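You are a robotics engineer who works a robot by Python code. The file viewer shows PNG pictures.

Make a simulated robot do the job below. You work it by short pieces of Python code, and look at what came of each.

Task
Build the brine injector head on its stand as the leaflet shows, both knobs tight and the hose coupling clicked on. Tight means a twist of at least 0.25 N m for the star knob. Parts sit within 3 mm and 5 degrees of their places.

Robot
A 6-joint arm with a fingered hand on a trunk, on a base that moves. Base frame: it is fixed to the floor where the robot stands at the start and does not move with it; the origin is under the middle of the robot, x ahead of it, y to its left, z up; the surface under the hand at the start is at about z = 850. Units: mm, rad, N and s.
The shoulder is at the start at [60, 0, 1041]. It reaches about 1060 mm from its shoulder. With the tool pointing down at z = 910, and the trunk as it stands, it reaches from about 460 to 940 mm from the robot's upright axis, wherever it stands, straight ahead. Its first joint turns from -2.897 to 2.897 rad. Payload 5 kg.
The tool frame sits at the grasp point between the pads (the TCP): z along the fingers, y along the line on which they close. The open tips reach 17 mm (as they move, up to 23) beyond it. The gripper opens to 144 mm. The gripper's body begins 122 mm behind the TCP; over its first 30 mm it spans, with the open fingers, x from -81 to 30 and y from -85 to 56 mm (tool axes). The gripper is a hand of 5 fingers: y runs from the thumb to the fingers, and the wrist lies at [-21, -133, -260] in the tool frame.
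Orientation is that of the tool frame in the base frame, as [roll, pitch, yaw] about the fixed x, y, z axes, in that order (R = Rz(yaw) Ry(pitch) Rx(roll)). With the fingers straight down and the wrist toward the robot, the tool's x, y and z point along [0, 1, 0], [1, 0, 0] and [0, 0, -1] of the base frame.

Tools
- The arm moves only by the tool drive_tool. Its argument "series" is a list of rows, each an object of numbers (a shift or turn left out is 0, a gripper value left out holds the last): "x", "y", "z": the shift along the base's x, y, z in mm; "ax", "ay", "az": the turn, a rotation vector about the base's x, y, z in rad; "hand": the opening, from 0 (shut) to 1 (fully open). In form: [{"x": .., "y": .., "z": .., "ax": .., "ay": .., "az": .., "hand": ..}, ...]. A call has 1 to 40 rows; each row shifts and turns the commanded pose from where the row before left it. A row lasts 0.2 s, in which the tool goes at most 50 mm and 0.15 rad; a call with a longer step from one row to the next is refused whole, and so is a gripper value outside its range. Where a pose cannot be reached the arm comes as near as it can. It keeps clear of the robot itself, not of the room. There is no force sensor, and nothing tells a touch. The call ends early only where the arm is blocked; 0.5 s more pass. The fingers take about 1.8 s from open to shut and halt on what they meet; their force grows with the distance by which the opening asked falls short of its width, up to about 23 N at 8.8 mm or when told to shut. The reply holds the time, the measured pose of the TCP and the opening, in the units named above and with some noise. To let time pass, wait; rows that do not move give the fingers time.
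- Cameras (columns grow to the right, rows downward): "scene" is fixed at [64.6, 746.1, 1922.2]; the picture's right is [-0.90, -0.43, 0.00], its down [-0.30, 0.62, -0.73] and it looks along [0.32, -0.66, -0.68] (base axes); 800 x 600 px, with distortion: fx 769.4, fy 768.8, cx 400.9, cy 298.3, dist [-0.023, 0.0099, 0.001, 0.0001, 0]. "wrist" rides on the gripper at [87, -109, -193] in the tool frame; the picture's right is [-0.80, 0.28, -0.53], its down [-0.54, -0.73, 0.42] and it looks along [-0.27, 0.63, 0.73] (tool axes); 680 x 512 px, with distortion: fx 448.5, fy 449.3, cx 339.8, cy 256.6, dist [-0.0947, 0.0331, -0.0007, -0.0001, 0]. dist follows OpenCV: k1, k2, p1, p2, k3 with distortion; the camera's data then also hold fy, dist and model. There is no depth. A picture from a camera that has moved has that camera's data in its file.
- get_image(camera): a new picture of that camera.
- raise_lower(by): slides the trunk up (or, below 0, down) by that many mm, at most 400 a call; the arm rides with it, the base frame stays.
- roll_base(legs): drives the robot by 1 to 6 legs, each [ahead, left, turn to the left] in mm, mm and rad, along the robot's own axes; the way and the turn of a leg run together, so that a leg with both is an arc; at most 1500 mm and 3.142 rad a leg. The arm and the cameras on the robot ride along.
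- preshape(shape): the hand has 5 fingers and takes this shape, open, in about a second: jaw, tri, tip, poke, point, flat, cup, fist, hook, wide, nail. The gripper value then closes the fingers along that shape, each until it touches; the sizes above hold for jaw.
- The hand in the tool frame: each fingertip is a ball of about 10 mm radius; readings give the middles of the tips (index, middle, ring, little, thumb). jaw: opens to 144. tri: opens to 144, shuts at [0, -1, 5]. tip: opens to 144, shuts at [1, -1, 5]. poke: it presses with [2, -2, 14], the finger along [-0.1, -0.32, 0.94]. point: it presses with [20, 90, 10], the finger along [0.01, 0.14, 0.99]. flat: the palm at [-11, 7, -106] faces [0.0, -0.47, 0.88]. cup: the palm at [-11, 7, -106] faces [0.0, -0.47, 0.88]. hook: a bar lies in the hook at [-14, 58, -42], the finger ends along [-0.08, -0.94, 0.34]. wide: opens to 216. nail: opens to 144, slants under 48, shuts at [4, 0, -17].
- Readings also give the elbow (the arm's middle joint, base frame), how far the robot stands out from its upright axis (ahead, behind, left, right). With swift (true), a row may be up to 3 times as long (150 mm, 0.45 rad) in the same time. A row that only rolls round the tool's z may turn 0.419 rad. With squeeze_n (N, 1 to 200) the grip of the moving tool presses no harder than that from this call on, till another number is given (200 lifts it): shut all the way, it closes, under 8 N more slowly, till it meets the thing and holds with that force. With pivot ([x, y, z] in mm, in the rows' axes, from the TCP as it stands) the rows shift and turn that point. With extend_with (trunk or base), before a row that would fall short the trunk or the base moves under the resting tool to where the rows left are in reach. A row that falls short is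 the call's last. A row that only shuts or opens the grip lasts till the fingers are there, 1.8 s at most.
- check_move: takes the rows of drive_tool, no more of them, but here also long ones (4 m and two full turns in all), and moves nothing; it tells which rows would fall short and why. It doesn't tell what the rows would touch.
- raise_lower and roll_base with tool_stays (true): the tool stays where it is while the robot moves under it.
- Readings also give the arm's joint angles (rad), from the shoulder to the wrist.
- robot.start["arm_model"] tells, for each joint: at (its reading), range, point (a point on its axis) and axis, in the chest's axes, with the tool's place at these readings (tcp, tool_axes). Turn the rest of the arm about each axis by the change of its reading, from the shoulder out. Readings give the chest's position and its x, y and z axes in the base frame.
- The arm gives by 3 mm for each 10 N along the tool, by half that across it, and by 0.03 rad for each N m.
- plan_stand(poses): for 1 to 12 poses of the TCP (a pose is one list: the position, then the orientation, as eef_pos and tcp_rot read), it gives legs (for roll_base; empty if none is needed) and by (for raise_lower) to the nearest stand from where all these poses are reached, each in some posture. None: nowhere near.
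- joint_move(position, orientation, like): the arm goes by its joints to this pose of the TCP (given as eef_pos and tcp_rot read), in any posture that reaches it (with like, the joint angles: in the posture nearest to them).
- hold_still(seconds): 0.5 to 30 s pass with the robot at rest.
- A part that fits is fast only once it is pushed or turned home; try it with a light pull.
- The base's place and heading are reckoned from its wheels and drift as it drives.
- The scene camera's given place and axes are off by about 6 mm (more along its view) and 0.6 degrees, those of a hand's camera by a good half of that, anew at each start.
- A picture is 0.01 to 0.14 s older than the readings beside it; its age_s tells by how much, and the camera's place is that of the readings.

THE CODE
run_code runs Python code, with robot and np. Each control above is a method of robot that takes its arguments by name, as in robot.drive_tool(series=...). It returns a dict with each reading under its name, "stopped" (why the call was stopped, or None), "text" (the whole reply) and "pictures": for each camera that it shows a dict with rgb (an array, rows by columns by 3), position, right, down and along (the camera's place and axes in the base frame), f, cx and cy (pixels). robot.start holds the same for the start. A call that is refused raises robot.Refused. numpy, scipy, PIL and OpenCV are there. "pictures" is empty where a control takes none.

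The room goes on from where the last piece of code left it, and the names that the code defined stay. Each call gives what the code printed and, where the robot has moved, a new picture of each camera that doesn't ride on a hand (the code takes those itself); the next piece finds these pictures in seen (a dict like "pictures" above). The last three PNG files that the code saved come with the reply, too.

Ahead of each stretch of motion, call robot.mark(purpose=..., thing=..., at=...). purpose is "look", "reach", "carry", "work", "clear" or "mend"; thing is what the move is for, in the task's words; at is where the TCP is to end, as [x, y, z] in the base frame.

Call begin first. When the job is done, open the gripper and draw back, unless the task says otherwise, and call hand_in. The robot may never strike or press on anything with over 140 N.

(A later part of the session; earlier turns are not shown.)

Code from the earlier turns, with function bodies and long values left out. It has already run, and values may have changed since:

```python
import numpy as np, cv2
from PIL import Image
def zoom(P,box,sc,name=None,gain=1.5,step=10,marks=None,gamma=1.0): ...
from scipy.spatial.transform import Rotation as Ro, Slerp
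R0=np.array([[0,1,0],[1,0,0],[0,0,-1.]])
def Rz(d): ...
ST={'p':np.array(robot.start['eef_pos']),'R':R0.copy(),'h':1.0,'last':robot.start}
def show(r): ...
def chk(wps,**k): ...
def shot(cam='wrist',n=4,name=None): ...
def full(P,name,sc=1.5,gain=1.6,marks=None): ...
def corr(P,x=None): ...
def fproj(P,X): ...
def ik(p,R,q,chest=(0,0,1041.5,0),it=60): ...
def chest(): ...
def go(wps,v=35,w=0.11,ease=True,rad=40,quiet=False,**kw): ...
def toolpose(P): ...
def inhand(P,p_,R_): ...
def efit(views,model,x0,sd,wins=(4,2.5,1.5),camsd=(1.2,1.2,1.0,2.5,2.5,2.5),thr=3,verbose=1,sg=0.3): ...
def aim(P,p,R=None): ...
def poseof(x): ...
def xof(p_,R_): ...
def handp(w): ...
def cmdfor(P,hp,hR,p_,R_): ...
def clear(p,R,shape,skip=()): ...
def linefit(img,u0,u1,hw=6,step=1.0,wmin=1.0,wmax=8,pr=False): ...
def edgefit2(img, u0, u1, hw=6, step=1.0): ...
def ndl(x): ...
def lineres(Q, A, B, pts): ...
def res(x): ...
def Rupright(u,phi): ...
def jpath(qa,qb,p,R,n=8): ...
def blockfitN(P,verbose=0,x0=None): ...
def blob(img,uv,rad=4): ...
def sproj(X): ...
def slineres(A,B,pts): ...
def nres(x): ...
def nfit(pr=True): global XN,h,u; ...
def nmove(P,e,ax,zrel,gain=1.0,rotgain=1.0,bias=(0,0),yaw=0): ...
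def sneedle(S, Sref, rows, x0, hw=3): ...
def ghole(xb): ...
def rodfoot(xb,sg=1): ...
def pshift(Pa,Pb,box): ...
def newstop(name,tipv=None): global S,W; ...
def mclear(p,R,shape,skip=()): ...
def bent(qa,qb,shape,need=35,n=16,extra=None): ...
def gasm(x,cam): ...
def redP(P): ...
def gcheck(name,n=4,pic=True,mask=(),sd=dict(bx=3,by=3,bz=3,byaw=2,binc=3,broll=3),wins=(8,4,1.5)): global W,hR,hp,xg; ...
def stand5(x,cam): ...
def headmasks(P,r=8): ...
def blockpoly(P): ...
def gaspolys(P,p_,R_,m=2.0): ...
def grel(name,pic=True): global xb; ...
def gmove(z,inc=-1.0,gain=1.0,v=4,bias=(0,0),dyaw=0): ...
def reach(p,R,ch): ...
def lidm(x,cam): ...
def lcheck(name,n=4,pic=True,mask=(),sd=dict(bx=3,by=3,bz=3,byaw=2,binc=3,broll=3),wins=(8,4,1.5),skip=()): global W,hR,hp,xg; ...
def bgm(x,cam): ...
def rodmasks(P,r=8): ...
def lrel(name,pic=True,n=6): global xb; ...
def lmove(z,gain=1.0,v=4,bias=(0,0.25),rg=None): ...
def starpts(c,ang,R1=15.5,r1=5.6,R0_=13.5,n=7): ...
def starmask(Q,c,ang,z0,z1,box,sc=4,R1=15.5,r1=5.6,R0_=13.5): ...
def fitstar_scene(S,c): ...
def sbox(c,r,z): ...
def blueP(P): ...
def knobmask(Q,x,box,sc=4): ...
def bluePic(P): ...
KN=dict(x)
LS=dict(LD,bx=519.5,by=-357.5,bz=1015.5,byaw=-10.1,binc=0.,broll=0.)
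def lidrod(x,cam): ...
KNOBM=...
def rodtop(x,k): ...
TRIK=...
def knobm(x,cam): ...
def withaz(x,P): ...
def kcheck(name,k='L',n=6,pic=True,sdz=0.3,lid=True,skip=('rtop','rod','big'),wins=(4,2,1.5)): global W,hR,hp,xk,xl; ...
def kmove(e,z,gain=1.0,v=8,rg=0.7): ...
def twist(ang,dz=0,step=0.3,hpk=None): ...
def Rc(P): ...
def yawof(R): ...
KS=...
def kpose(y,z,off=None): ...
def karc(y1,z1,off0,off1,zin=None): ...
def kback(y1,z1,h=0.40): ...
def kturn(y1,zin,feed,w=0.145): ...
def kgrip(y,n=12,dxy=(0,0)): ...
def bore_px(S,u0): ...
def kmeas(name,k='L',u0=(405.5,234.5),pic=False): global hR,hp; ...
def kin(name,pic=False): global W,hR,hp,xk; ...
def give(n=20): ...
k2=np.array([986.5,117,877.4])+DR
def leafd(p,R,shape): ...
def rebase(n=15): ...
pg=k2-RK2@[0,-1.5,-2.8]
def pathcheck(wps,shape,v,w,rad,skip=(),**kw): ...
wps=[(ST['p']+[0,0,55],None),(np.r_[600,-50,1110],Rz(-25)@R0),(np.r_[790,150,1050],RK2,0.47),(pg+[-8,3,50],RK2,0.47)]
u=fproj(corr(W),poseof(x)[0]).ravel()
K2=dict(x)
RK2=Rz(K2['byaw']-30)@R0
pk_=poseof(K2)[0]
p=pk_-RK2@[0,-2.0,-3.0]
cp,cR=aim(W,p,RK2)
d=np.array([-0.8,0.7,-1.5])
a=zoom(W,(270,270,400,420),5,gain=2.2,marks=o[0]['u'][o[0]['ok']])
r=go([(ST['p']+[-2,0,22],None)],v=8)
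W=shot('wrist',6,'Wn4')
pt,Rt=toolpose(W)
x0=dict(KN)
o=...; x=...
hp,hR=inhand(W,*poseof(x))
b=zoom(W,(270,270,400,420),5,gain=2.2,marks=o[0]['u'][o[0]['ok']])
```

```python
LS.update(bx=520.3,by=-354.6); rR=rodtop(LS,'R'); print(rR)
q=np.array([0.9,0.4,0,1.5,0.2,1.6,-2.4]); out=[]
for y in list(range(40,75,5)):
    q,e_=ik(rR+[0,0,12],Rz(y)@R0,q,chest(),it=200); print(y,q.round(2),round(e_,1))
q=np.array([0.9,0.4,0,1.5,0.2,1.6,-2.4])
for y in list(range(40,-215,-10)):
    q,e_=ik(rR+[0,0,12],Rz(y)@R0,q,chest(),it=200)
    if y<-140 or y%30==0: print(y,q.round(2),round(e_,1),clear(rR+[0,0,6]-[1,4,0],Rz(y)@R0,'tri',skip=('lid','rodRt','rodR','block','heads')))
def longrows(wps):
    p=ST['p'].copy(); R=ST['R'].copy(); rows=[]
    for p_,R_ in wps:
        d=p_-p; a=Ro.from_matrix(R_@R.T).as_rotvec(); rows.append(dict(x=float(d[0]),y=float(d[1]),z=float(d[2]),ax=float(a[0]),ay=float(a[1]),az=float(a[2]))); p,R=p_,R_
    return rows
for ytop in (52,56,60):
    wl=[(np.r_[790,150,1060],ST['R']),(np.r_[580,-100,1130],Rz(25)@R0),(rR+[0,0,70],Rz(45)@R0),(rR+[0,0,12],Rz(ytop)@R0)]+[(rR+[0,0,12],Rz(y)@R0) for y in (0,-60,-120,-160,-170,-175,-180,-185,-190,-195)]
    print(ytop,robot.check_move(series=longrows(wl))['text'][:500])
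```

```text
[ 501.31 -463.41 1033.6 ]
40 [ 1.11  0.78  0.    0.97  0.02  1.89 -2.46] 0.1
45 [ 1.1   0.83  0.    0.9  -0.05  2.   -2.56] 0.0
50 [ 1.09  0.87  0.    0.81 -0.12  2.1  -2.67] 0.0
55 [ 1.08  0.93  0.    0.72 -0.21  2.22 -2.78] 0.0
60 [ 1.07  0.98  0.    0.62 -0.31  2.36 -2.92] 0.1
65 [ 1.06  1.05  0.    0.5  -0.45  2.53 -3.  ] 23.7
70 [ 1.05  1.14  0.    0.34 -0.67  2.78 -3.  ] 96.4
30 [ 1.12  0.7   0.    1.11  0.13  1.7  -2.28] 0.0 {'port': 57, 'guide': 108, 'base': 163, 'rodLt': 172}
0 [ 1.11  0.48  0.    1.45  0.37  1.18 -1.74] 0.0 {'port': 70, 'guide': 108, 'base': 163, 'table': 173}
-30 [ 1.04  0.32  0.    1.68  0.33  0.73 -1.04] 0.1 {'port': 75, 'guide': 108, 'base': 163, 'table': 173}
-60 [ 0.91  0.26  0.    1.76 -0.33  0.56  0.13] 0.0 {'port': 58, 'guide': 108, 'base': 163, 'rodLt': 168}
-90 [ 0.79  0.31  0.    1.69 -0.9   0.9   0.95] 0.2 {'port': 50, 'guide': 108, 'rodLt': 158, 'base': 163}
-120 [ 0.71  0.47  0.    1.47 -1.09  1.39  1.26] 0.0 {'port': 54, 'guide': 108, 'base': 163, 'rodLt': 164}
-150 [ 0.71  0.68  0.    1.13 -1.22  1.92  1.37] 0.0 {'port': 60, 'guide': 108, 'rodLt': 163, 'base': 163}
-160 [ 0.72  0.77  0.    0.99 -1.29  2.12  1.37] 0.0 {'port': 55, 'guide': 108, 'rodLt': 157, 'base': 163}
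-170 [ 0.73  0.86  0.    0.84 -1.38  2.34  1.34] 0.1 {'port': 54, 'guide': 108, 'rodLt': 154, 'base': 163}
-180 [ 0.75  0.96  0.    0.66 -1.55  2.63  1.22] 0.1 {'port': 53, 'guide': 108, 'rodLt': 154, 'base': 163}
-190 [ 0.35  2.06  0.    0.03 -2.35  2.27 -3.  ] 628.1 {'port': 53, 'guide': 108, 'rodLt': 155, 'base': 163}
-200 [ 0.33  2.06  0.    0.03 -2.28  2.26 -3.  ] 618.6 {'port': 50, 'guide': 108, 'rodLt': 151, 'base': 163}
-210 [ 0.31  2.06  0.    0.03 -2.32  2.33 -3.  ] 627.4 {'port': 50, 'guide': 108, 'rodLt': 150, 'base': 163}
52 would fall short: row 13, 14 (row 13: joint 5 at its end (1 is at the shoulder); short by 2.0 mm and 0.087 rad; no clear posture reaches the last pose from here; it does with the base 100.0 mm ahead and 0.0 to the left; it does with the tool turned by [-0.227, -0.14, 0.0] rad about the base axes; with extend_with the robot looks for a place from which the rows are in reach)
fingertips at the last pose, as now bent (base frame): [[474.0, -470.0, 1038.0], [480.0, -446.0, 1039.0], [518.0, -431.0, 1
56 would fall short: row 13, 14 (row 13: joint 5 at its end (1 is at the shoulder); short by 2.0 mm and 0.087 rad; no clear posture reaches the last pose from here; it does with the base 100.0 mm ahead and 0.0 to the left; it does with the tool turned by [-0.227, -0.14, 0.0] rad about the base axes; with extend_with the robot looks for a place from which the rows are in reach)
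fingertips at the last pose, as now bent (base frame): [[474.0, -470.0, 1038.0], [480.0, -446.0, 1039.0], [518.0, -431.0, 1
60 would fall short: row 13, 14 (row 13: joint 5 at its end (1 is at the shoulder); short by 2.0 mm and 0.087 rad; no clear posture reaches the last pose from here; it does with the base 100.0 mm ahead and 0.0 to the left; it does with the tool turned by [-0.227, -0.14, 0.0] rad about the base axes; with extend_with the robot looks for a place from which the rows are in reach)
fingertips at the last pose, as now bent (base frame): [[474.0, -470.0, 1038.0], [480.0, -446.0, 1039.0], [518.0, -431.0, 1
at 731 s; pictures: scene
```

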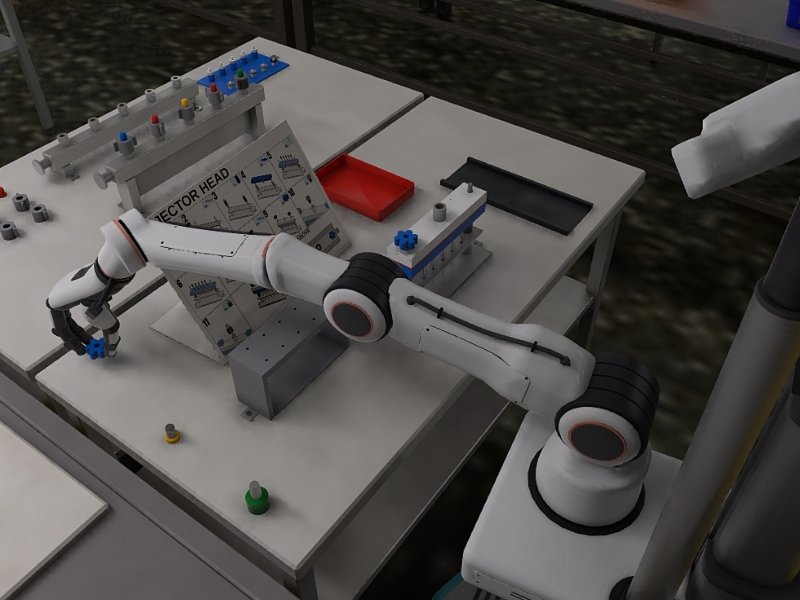

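```python
ch=chest()
for dz in (0,55):
    c_=(ch[0],ch[1],ch[2]+dz,ch[3]); print('dz',dz)
    q=np.array([0.9,0.4,0,1.5,0.2,1.6,-2.4])
    for y in (50,55,60,63):
        q,e_=ik(rR+[0,0,12],Rz(y)@R0,q,c_,it=200); print(y,q.round(2),round(e_,1))
    q=np.array([0.9,0.4,0,1.5,0.2,1.6,-2.4]); prev=None
    for y in list(range(40,-200,-5)):
        qn,e_=ik(rR+[0,0,12],Rz(y)@R0,q,c_,it=200)
        if y<-170 or y in(-45,-50,-55,-60): print(y,qn.round(2),round(e_,1),'dq %.2f'%np.abs(qn-q).max())
        q=qn
```

```text
dz 0
50 [ 1.09  0.87  0.    0.81 -0.12  2.1  -2.67] 0.0
55 [ 1.08  0.93  0.    0.72 -0.21  2.22 -2.78] 0.0
60 [ 1.07  0.98  0.    0.62 -0.31  2.36 -2.92] 0.1
63 [ 1.07  1.02  0.    0.55 -0.39  2.45 -3.  ] 2.2
-45 [ 0.98  0.27  0.    1.74  0.09  0.58 -0.51] 0.0 dq 0.20
-50 [ 0.96  0.27  0.    1.75 -0.04  0.56 -0.29] 0.0 dq 0.21
-55 [ 0.94  0.26  0.    1.76 -0.18  0.55 -0.08] 0.0 dq 0.22
-60 [ 0.91  0.26  0.    1.76 -0.33  0.56  0.13] 0.0 dq 0.21
-175 [ 0.74  0.91  0.    0.75 -1.45  2.47  1.3 ] 0.1 dq 0.13
-180 [ 0.75  0.96  0.    0.66 -1.55  2.63  1.23] 0.2 dq 0.16
-185 [ 0.76  1.03  0.    0.54 -1.76  2.86  1.05] 9.2 dq 0.23
-190 [ 0.34  2.06  0.    0.03 -2.27  2.16 -3.  ] 617.1 dq 4.05
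-195 [ 0.33  2.06  0.    0.03 -2.26  2.24 -3.  ] 614.6 dq 0.07
dz 55
50 [ 1.09  0.89  0.    0.91 -0.05  1.96 -2.66] 0.2
55 [ 1.08  0.94  0.    0.84 -0.12  2.06 -2.76] 0.0
60 [ 1.07  0.99  0.    0.75 -0.21  2.17 -2.87] 0.0
63 [ 1.07  1.02  0.    0.7  -0.26  2.24 -2.94] 0.0
-45 [ 0.98  0.34  0.    1.8   0.19  0.44 -0.55] 0.1 dq 0.22
-50 [ 0.96  0.33  0.    1.81  0.03  0.41 -0.29] 0.1 dq 0.25
-55 [ 0.94  0.32  0.    1.82 -0.16  0.41 -0.03] 0.1 dq 0.27
-60 [ 0.91  0.32  0.    1.82 -0.35  0.42  0.23] 0.0 dq 0.26
-175 [ 0.74  0.92  0.    0.86 -1.29  2.27  1.5 ] 0.0 dq 0.10
-180 [ 0.75  0.97  0.    0.78 -1.34  2.39  1.47] 0.0 dq 0.11
-185 [ 0.76  1.02  0.    0.69 -1.41  2.52  1.43] 0.1 dq 0.13
-190 [ 0.77  1.07  0.    0.6  -1.51  2.68  1.36] 0.3 dq 0.16
-195 [ 0.35  2.06  0.    0.03 -2.3   2.34 -3.  ] 599.0 dq 4.36
at 731 s; pictures: none, as the robot has not moved
```

```python
p0=np.array(ST['last']['eef_pos']); print(ST['last']['trunk travel left (down, up)'])
r=robot.raise_lower(by=50); ST['last']=r; ST['p']=ST['p']+[0,0,np.array(r['eef_pos'])[2]-p0[2]]; show(r); print(r['chest position'],r['trunk travel left (down, up)'])
W=shot('wrist',6,'Wn5'); pt,Rt=toolpose(W); x0=dict(KN); x0.update(xof(pt+Rt@hp,Rt@hR))
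x,o=efit([dict(P=W,fix=True,mask=[TRIK])],knobm,withaz(x0,W),dict(bx=2,by=2,bz=.3,byaw=3,binc=2,broll=2),wins=(4,2,1.5),verbose=0); hp,hR=inhand(W,*poseof(x)); print(hp.round(1),Ro.from_matrix(R0@hR).as_euler('ZXY',degrees=True).round(1))
Rk=Rz(54+27.7); cp,cR=cmdfor(W,hp,hR,rR+[0,0,27+25],Rk)
wps=[(np.r_[800,150,1060],None),(np.r_[590,-70,1125],Rz(25)@R0),(cp+[4,25,28],Rz(50)@R0),(cp,cR)]
ok=pathcheck(wps,'tri',40,0.1,50)
```

```text
[-526.0, 64.0]
t 732.0 pos [986.6 125.5 943.6] err [ 1.35 -3.04 -1.89] rot err mrad [ 4.9 -3.3  1.7] w 31.2 stop None
  tips [[13.1, 25.0, 5.9], [-12.1, 25.7, 5.9], [-36.0, -7.6, -92.8], [-52.3, -7.8, -100.1], [1.1, -27.0, 4.5]] q [-0.037, 1.258, 0.0, 0.483, -0.126, 0.881, -0.401]
[39.2, 46.7, 1166.3] [-576.0, 14.0]
[ 1.1 -2.2 -3.9] [28.2 -1.4 -0.3]
25 every row is in reach
[972, 130, 954] 87 35 q6 0.80 ; [938, 134, 974] 107 43 q6 0.69 ; [905, 138, 995] 128 50 q6 0.62 ; [871, 142, 1016] 143 60 q6 0.58 ; [838, 146, 1037] 126 74 q6 0.56 ; [806, 141, 1054] 110 94 q6 0.54 ; [777, 125, 1067] 98 109 q6 0.54 ; [750, 98, 1075] 92 124 q6 0.55 ; [723, 70, 1084] 98 136 q6 0.58 ; [697, 42, 1092] 106 154 q6 0.63 ; [670, 14, 1100] 114 178 q6 0.70 ; [643, -14, 1109] 123 203 q6 0.78 ; [617, -43, 1117] 131 228 q6 0.88 ; [595, -74, 1122] 136 246 q6 0.97 ; [581, -109, 1123] 137 257 q6 1.08 ; [573, -148, 1122] 106 261 q6 1.18 ; [564, -186, 1120] 81 264 q6 1.28 ; [555, -225, 1119] 70 268 q6 1.38 ; [546, -264, 1117] 70 271 q6 1.48 ; [538, -302, 1116] 59 273 q6 1.58 ; [529, -341, 1114] 54 275 q6 1.70 ; [520, -379, 1112] 52 280 q6 1.82 ; [512, -418, 1111] 58 289 q6 1.97 ; [506, -450, 1094] 45 289 q6 2.10 ; [504, -460, 1082] 36 286 q6 2.15 ; 
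q end [ 1.07  0.91  0.    0.77 -0.18  2.15 -2.72] max dq 0.28
at 732 s; pictures: scene
```

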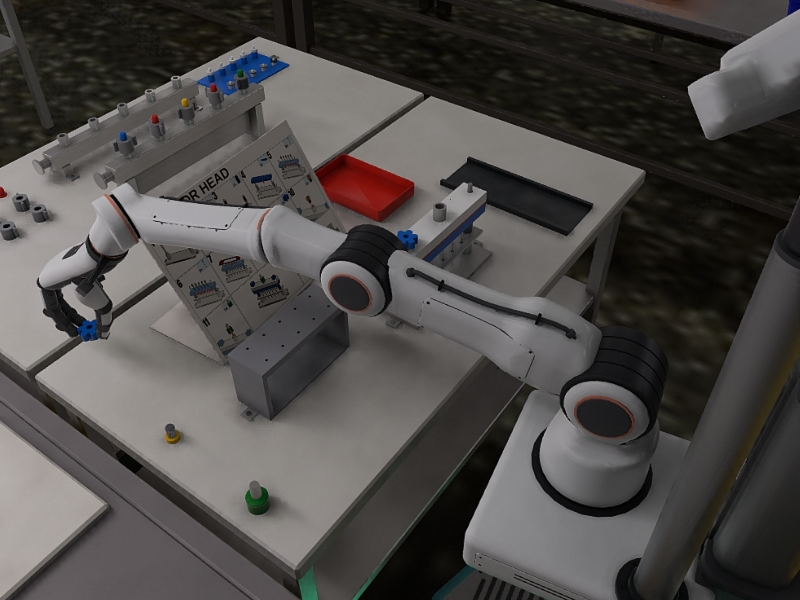

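```python
r=go(wps,v=40,w=0.1,rad=50)
e=kcheck('Wn6',k='R',skip=('rtop','rod'))
full(W,'b.png',1.5,1.4)
S=shot('scene',6); zoom(S,(435,150,500,215),14,'c.png',gain=1.8);
```

```text
t 737.7 pos [ 504.  -466.2 1083.4] err [ 0.16 -6.08  1.17] rot err mrad [ 7.9  0.2 -1. ] w 29.7 stop None
  tips [[13.1, 25.0, 5.9], [-12.0, 25.8, 5.8], [-36.1, -6.0, -92.8], [-52.3, -7.8, -100.1], [-0.1, -28.1, 4.9]] q [1.075, 0.939, 0.0, 0.721, -0.197, 2.19, -2.733]
 hub-rod [ 1.37 -2.91 27.15] tilt [0.9 0.4] in hand [ 0.7 -2.2 -3.9] [27.5 -0.5  0.6] lid [519.1, -354.3, 1015.4, -9.7] 211
at 738 s; pictures: scene, a.png, b.png, c.png
```

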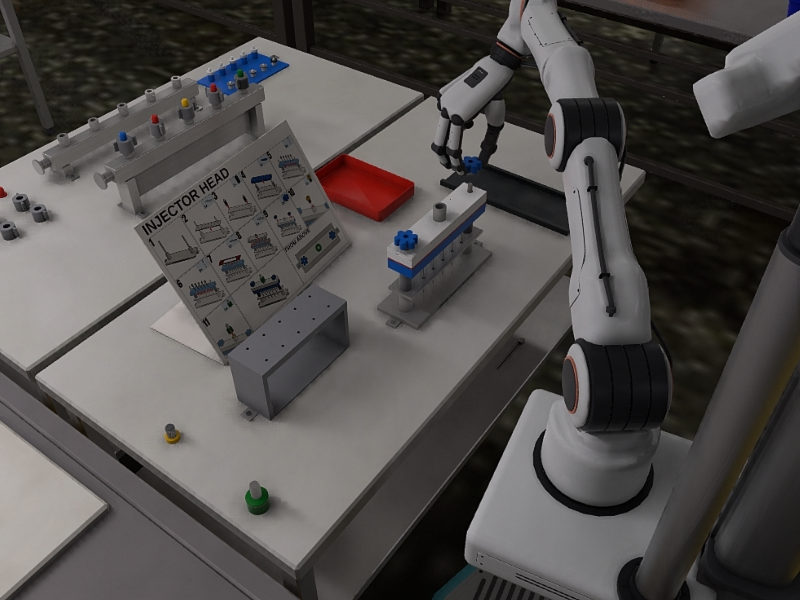

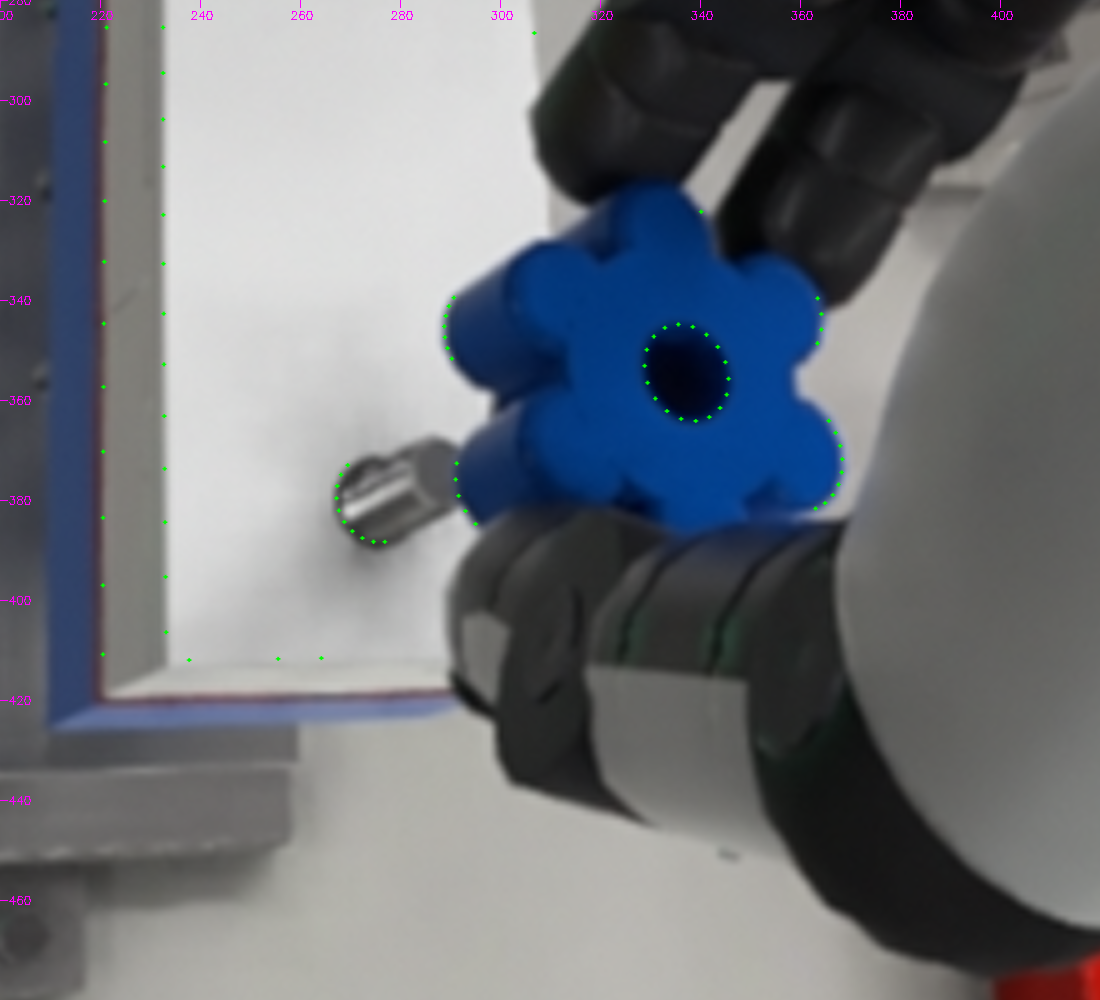

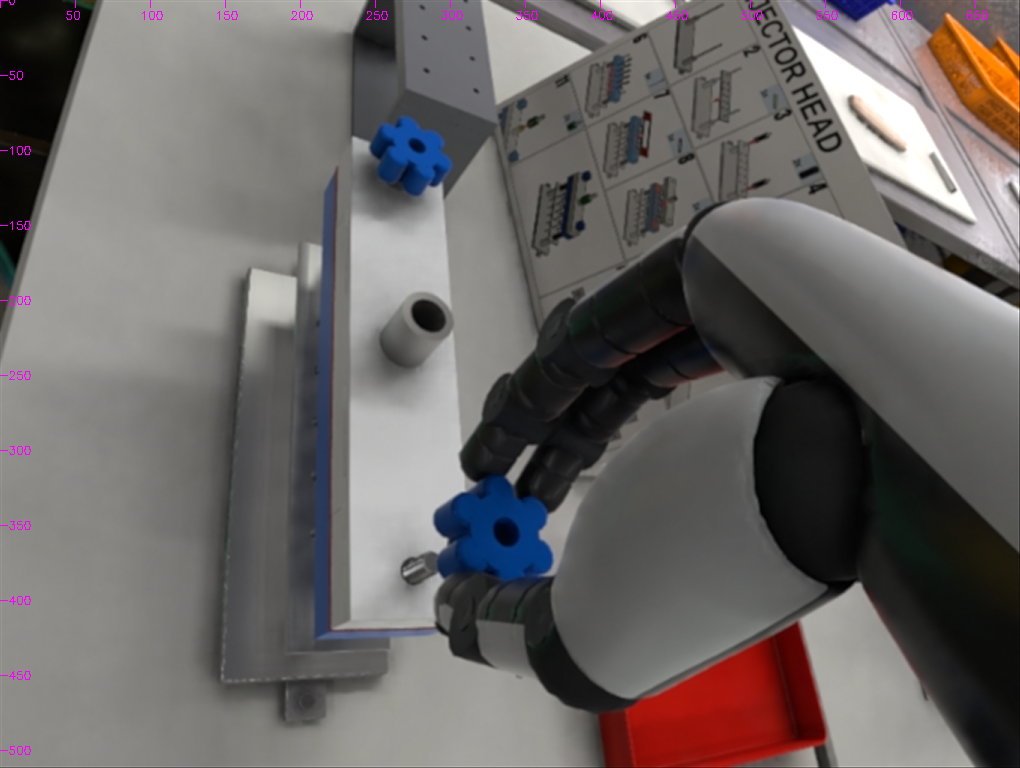

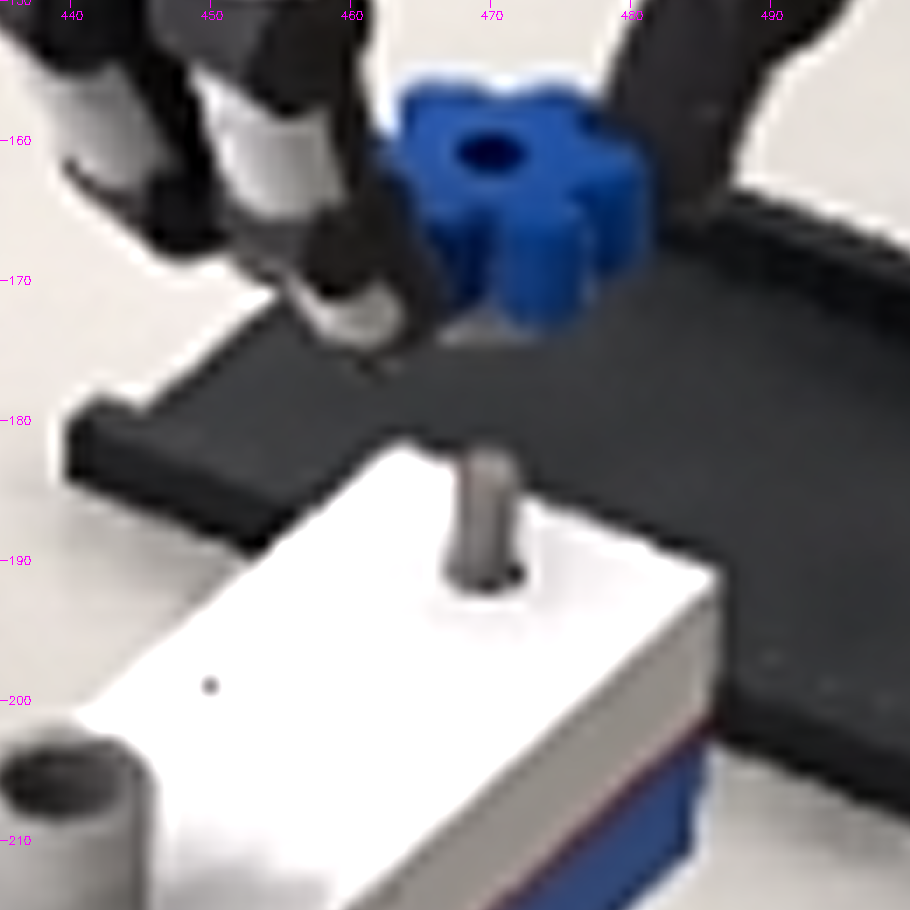

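```python
KM2=np.vstack([KNOBM])
xr,o=efit([dict(P=W,fix=True,mask=[KNOBM])],lidrod,dict(xl),dict(bx=3,by=3,bz=0.8,byaw=.5,binc=.2,broll=.2,rnR=1.5,rsR=1.5),wins=(3,2,1.5),verbose=1)
zoom(W,(255,350,315,405),16,'a.png',gain=1.6,marks=np.vstack([o[0]['u'][o[0]['ok']],fproj(corr(W),rodtop(xr,'R')).reshape(1,2)]));
print(rodtop(xr,'R')-rodtop(xl,'R'))
```

```text
  view 0 n 189 mad 0.2 [0. 0. 0. 0. 0. 0.]
  bx 519.06±0.10, by -354.29±0.13, bz 1015.52±0.19, byaw -9.66±0.03, binc 0.39±0.08, broll 0.12±0.08, rnR -0.10±1.10, rsR -1.04±0.55
[-0.08 -0.57  0.11]
at 738 s; pictures: a.png
```

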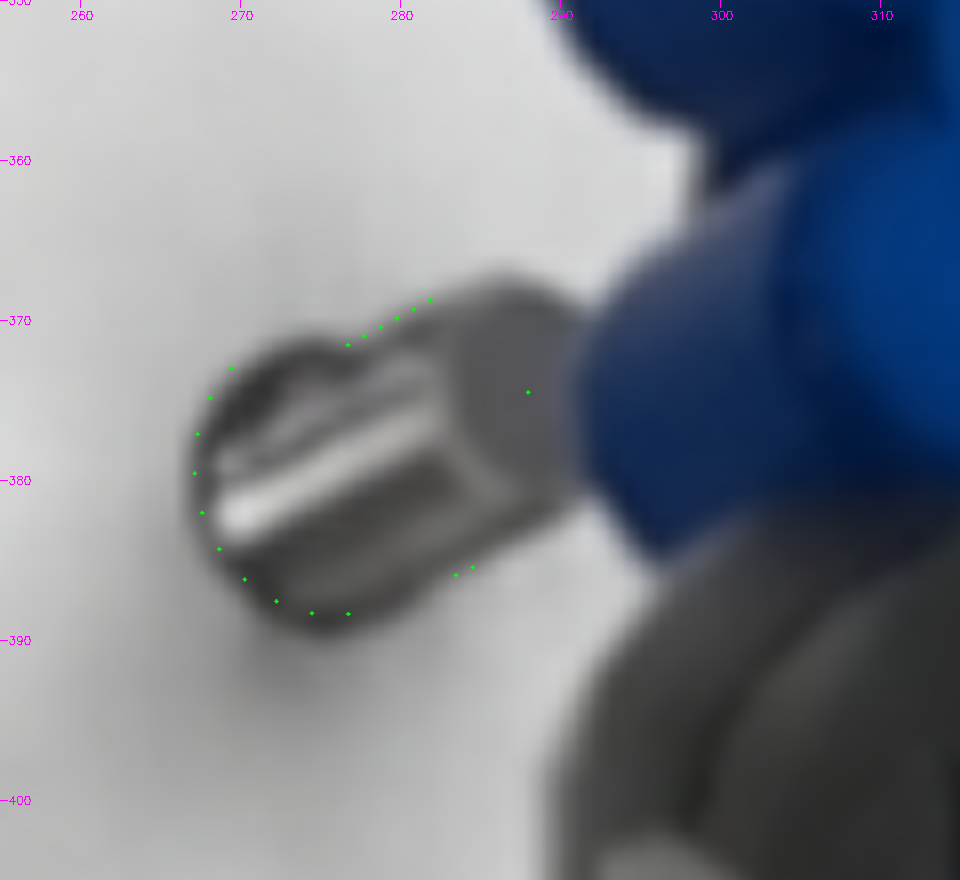

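```python
LS.update(rsR=-0.8,rnR=-0.1,bx=519.3,by=-354.3,byaw=-9.7); e=e-np.array([-0.06,-0.35,0])
kmove(e,5.5,gain=0.9,v=8)
e=kcheck('Wn7',k='R')
```

```text
hub-rod [0.04 1.53 5.22] tilt [1.3 0.9] in hand [ 0.5 -1.8 -3.9] [26.9  0.4  0.9] lid [519.6, -354.8, 1014.8, -9.8] 205
at 739 s; pictures: scene, a.png
```

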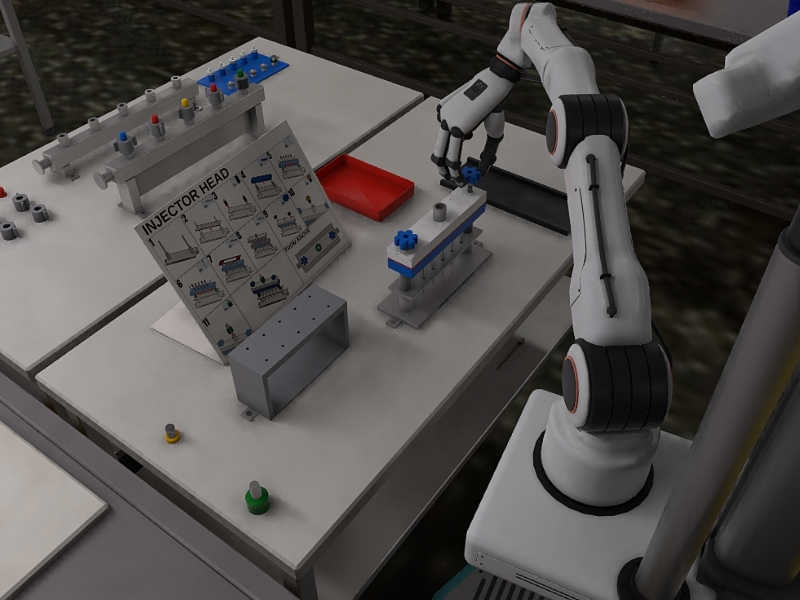

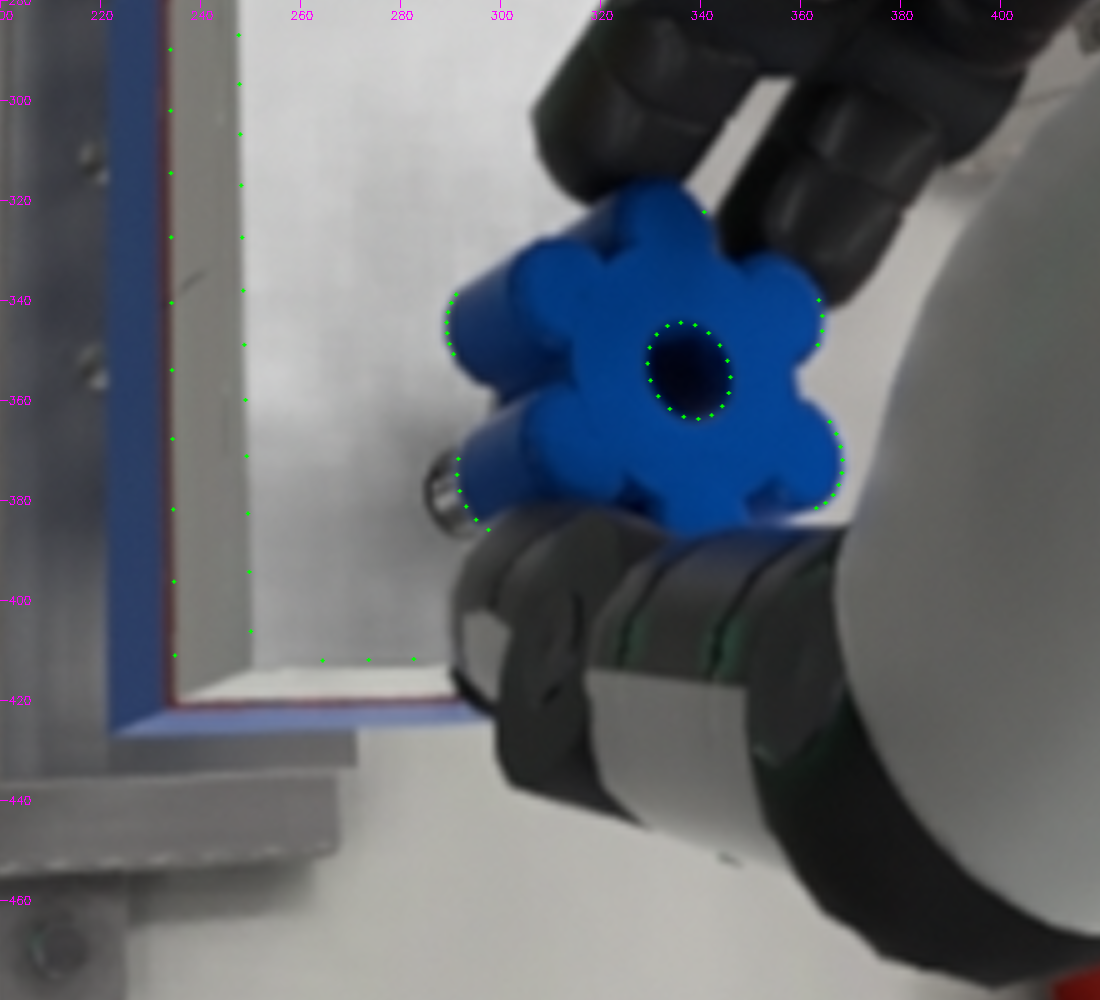

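```python
kmove(e+np.array([0.4,0,0]),2.8,gain=0.7,v=8)
e=kcheck('Wn8',k='R',pic=False); show(ST['last'])
```

```text
hub-rod [-0.55  0.49  3.42] tilt [ 0.2 -0.1] in hand [ 0.6 -1.9 -4. ] [26.8  0.4  0.8] lid [520.0, -354.7, 1015.1, -9.9] 203
t 740.0 pos [ 501.6 -461.8 1060.3] err [-0.02 -2.56  2.06] rot err mrad [ 1.3 -2.7  0.9] w 31.8 stop None
  tips [[13.1, 25.0, 5.9], [-12.0, 25.8, 5.8], [-36.1, -6.0, -92.8], [-52.3, -7.8, -100.1], [1.2, -28.3, 3.6]] q [1.086, 0.916, 0.0, 0.826, -0.119, 2.089, -2.735]
at 740 s; pictures: scene
```

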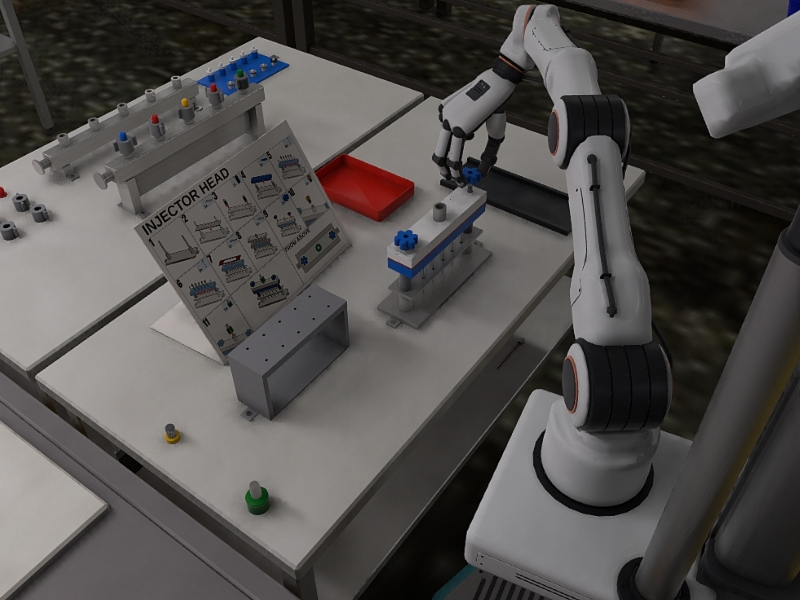

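```python
r=go([(ST['p']+[0.1,-0.3,-6],None)],v=3)
e=kcheck('Wn9',k='R',sdz=1.0)
```

```text
t 741.1 pos [ 502.5 -460.  1057.3] err [ 0.78 -0.46  5.06] rot err mrad [ 1.9 -6.9  0.9] w 32.4 stop None
  tips [[12.5, 23.9, 5.0], [-12.6, 26.1, 5.3], [-36.1, -6.0, -92.8], [-52.3, -7.8, -100.1], [1.2, -28.3, 3.6]] q [1.086, 0.915, 0.0, 0.838, -0.108, 2.077, -2.733]
 hub-rod [0.44 1.6  1.51] tilt [-0.3  0.9] in hand [ 0.5 -1.6 -4.5] [26.7 -0.   1.7] lid [520.8, -355.0, 1015.2, -9.8] 203
at 741 s; pictures: scene, a.png
```

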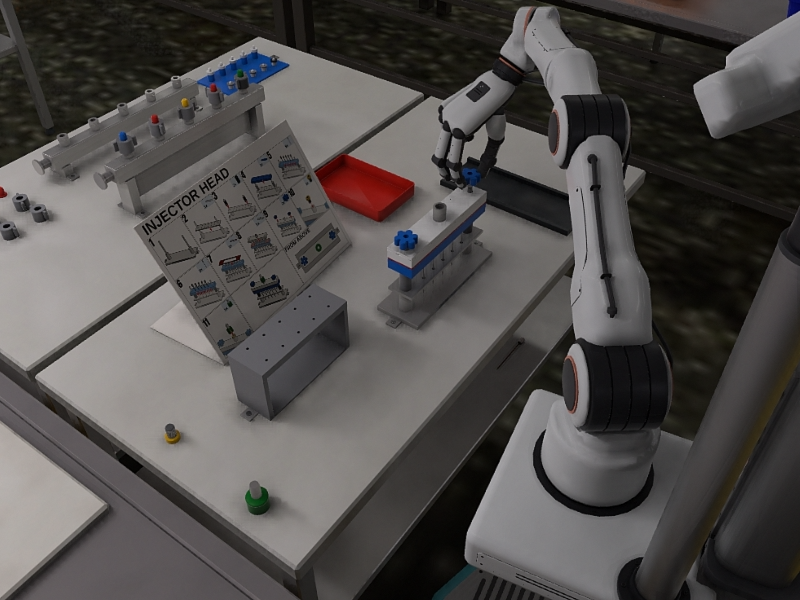

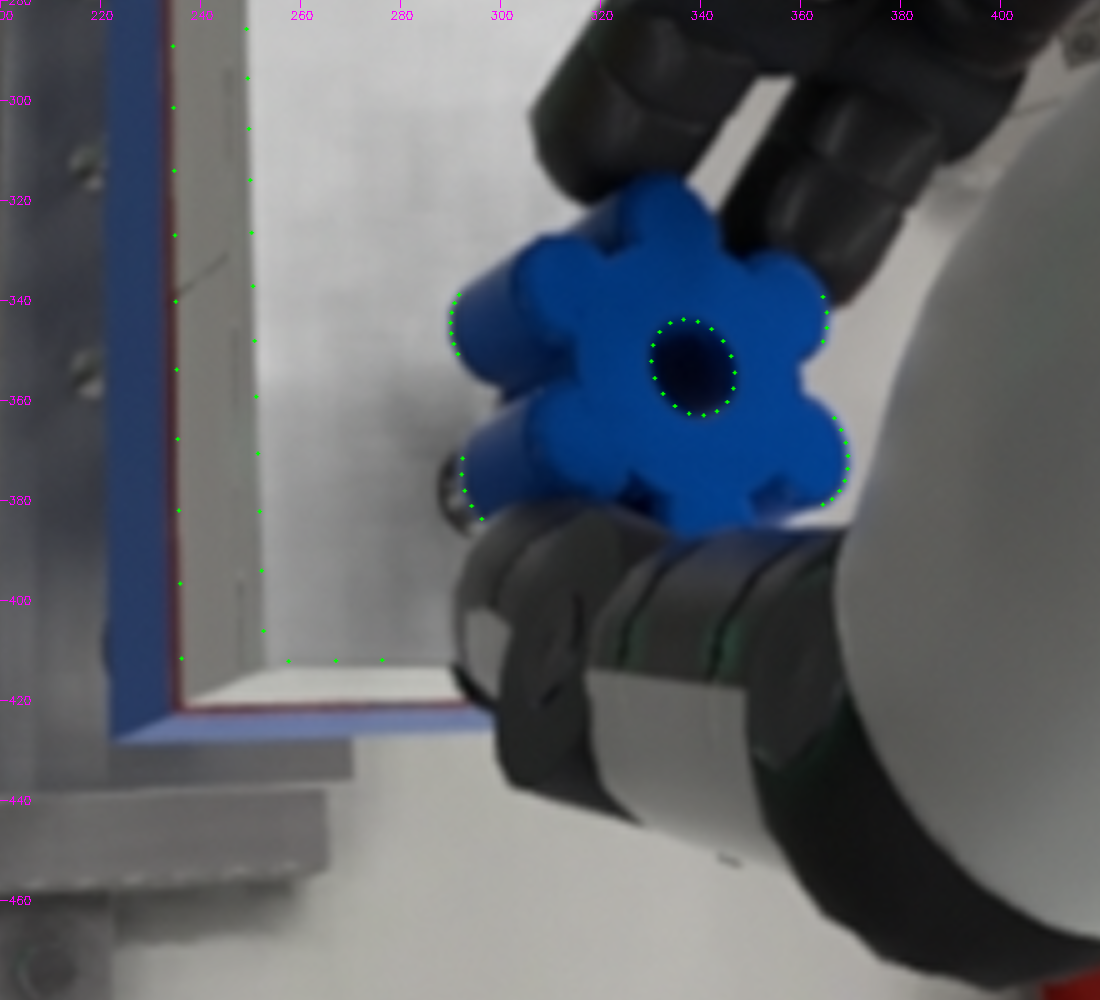

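```python
robot.mark(purpose='work',thing='second star knob',at=[502,-462,1045])
wp=[(p_+np.array([-0.9,-1.6,0])*min(1,(i+1)/2),R_) for i,(p_,R_) in enumerate(twist(-30,0))]
r=go(wp,v=35,w=0.1,rad=0)
e=kcheck('Wn10',k='R',sdz=1.0)
```

```text
t 743.0 pos [ 499.9 -462.7 1053.5] err [-1.26 -0.76  1.26] rot err mrad [ 3.8 -2.3  3.5] w 30.3 stop None
  tips [[12.6, 24.9, 5.2], [-13.5, 25.7, 5.5], [-36.1, -6.0, -92.8], [-52.3, -7.8, -100.1], [1.1, -27.0, 4.3]] q [1.126, 0.675, 0.0, 1.248, 0.257, 1.51, -2.196]
 hub-rod [-1.83  0.13 -2.56] tilt [-0.  -0.3] in hand [ 0.4 -1.3 -3.9] [25.5  0.2  0.5] lid [520.5, -354.1, 1015.0, -9.7] 219
at 743 s; pictures: scene, a.png
```

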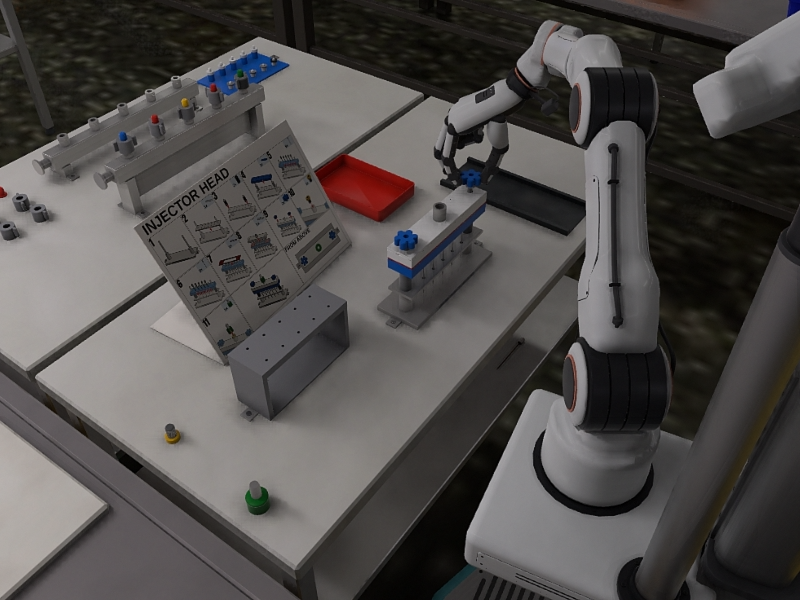

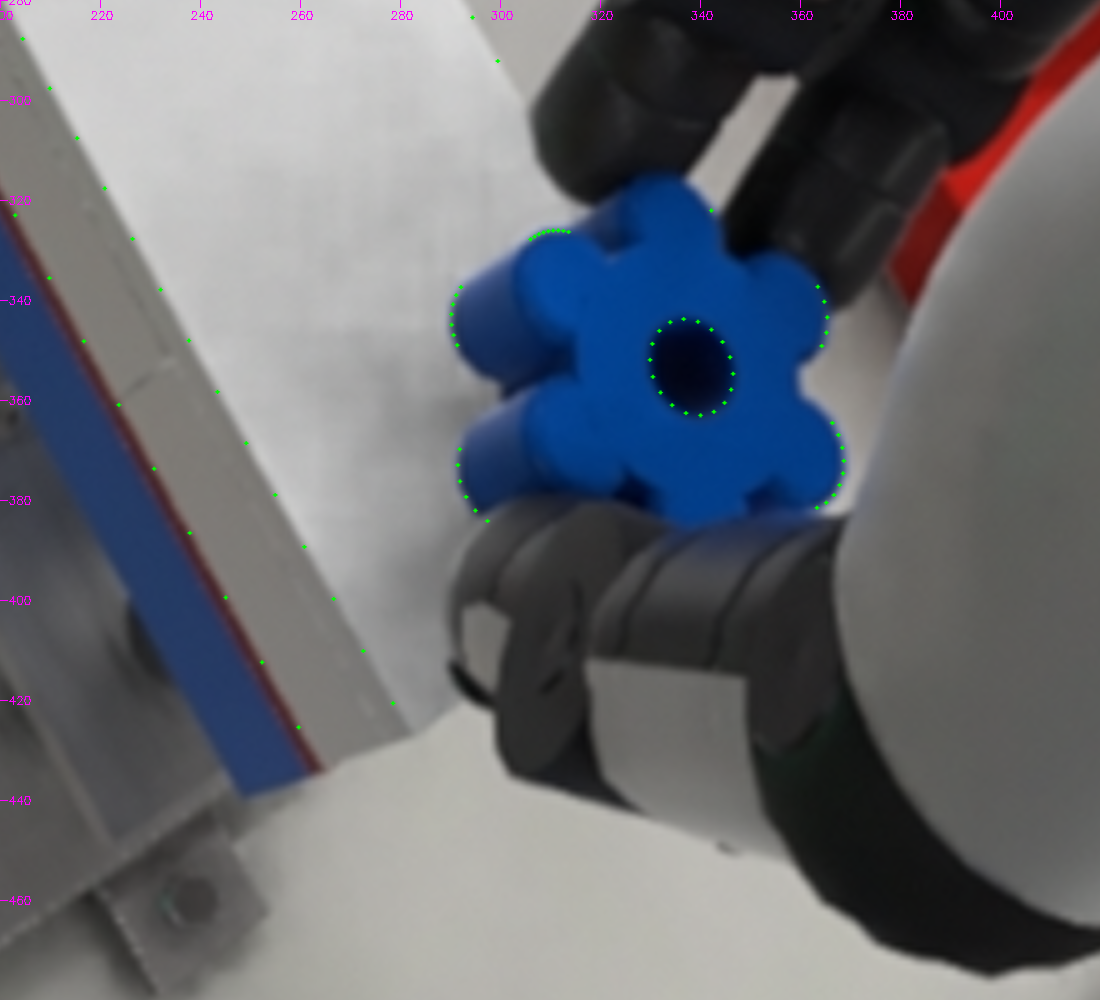

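```python
r=go([(ST['p']+[0.6,0,-12],None)],v=4)
e=kcheck('Wn11',k='R',sdz=1.0,pic=False); print(yawof(ST['R']), ST['p']+ST['R']@hp)
```

```text
t 744.3 pos [ 502.7 -462.3 1044.7] err [ 0.94 -0.36  4.46] rot err mrad [ 3.7 -4.5  3.5] w 31.6 stop None
  tips [[12.6, 24.9, 5.2], [-12.8, 24.6, 4.9], [-36.1, -6.0, -92.8], [-52.3, -7.8, -100.1], [1.5, -28.0, 3.7]] q [1.124, 0.684, 0.0, 1.257, 0.269, 1.491, -2.201]
 hub-rod [ -0.8   -0.07 -10.67] tilt [-0.5  0.4] in hand [ 0.1 -1.7 -4.2] [24.6 -0.3  0.9] lid [521.2, -353.2, 1015.3, -9.7] 214
23.416172454206592 [ 500.18 -462.55 1044.45]
at 744 s; pictures: scene
```

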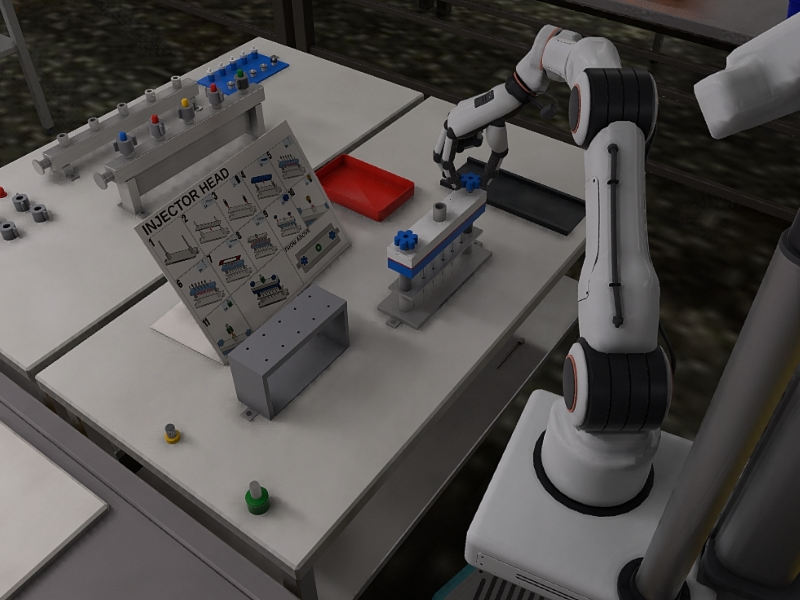

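```python
KS.update(yaw=yawof(ST['R']),off=np.array([0.1,-1.7,0.]),c=lambda y: np.array([np.interp(y,[-184,54],[500.2,500.2]),np.interp(y,[-184,54],[-463.0,-462.4])]))
wp=karc(-184,ST['p'][2]-0.9,KS['off'],KS['off']); r=chk(wp,v=35,w=0.145,rad=0)
assert r['text'].startswith('every')
r=kturn(-184,0,-0.9); kin('Wn12',True); print(r['chest position'])
```

```text
27 every row is in reach
fingertips at the last pose, as now bent (base frame): [[473.0, -475.0, 1035.0], [475.0, -449.0, 1036.0], [508.0, -428.0, 1134.0], [511.0, -413.0, 1141.0], [527.0, -467.0, 1037.0]]
t 750.2 pos [ 498.6 -464.7 1043.9] err [ 0.09 -1.92  4.56] rot err mrad [-8.  -0.1  7.6] w 31.7 stop None
  tips [[11.6, 23.1, 5.5], [-12.8, 24.6, 4.9], [-36.1, -6.0, -92.8], [-52.3, -7.8, -100.1], [-0.3, -29.6, 5.0]] q [0.759, 0.997, 0.0, 0.717, -1.393, 2.484, 1.443]
  in hand [-0.3 -2.9 -4.7] [-32.8  -0.4  -0.5] knob yaw 143.6 n 55 give mrad 7.5
[37.6, 45.1, 1167.2]
at 750 s; pictures: scene, a.png
```

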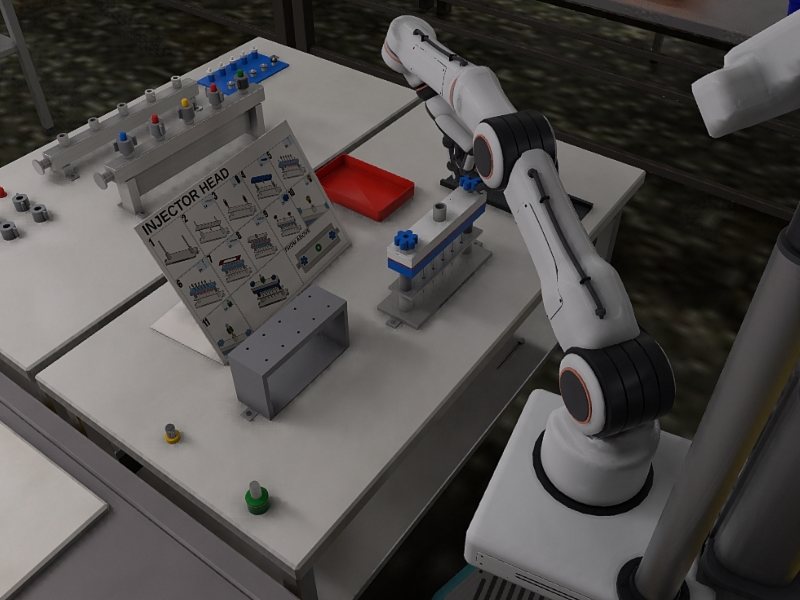

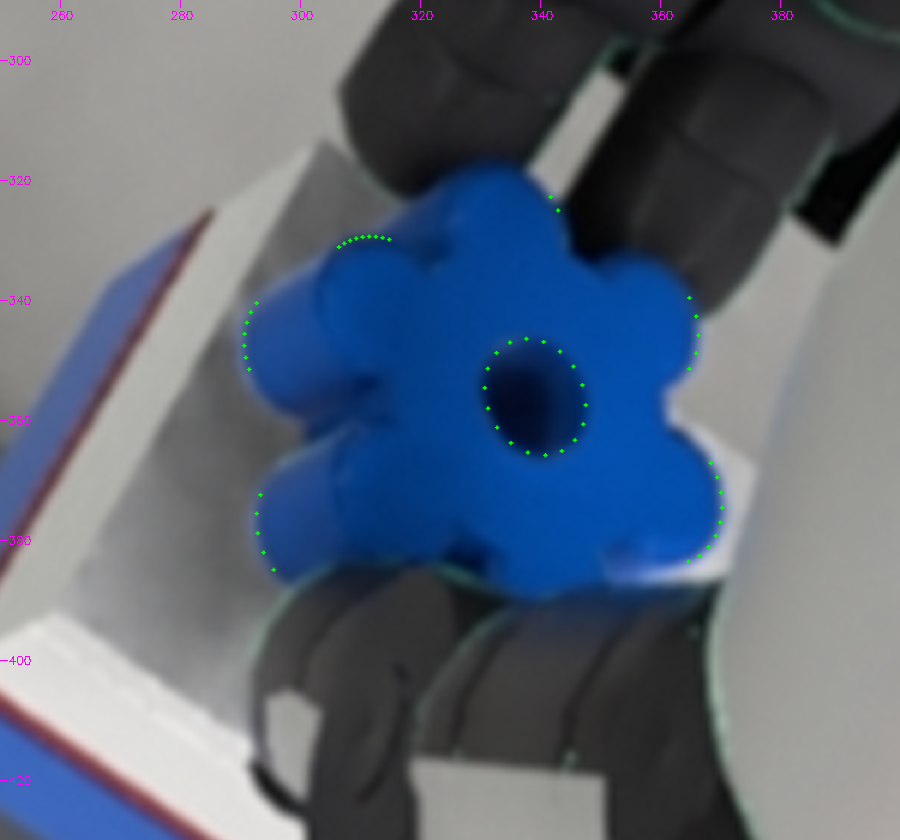

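```python
KS['off']=np.array([0,-3.0,0.])
def cycle(name,zc,turn=True):
    global hR,hp
    r=kback(55,zc); hR=R0.T@Rz(-31); hp=np.array([0,-2,-3.5])
    e,S,ky=kmeas(name,k='R',u0=KS['u0']); KS['hz']=hp[2]; show(ST['last'])
    if turn: kgrip(54.5); r=kturn(-184,-0.7,-1.0); kin(name+'b',True)
    return S
KS['u0']=(470,178)
zc=1042.3
S=cycle('Wn13',zc); zoom(S,(440,155,500,205),14,'b.png',gain=1.8);
```

```text
hub-rod [ -0.53  -0.74 -12.14] tilt [-0.2  0.1] in hand [-0.7 -2.7 -4.3] [-32.4  -0.2  -0.2] lid [520.0, -354.5, 1015.2, -9.8] 202
  gap 6.06 knob yaw 22.8 bore [469.97 177.9 ]
t 758.5 pos [ 501.  -462.4 1043.4] err [-0.23 -1.47  1.1 ] rot err mrad [-1.1 -0.5  4.3] w 57.7 stop None
  tips [[13.5, 39.1, 4.6], [-12.4, 38.2, 6.1], [-35.2, -9.3, -79.1], [-52.3, -12.1, -88.6], [-0.3, -41.6, 3.8]] q [1.08, 0.925, 0.0, 0.843, -0.124, 2.063, -2.758]
t 760.2 pos [ 503.2 -460.5 1043.3] err [ 1.26 -0.54  1.  ] rot err mrad [4.4 1.8 4. ] w 31.7 stop None
  tips [[13.0, 22.8, 5.7], [-13.1, 24.9, 5.8], [-35.2, -9.3, -79.1], [-52.3, -12.1, -88.6], [0.1, -32.5, 4.9]] q [1.079, 0.923, 0.0, 0.848, -0.117, 2.056, -2.744]
t 766.6 pos [ 497.8 -466.3 1042.7] err [ 0.59 -3.51  2.1 ] rot err mrad [-3.6  5.9  3.6] w 31.4 stop None
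  tips [[12.3, 22.4, 6.9], [-11.7, 23.1, 5.2], [-36.2, -6.0, -92.8], [-52.8, -6.9, -99.7], [0.2, -30.2, 4.1]] q [0.759, 0.997, 0.0, 0.723, -1.395, 2.484, 1.447]
  in hand [ 0.5 -3.9 -4.9] [-33.1  -0.5  -0.2] knob yaw 143.1 n 58 give mrad 3.6
at 767 s; pictures: scene, a.png, b.png
```

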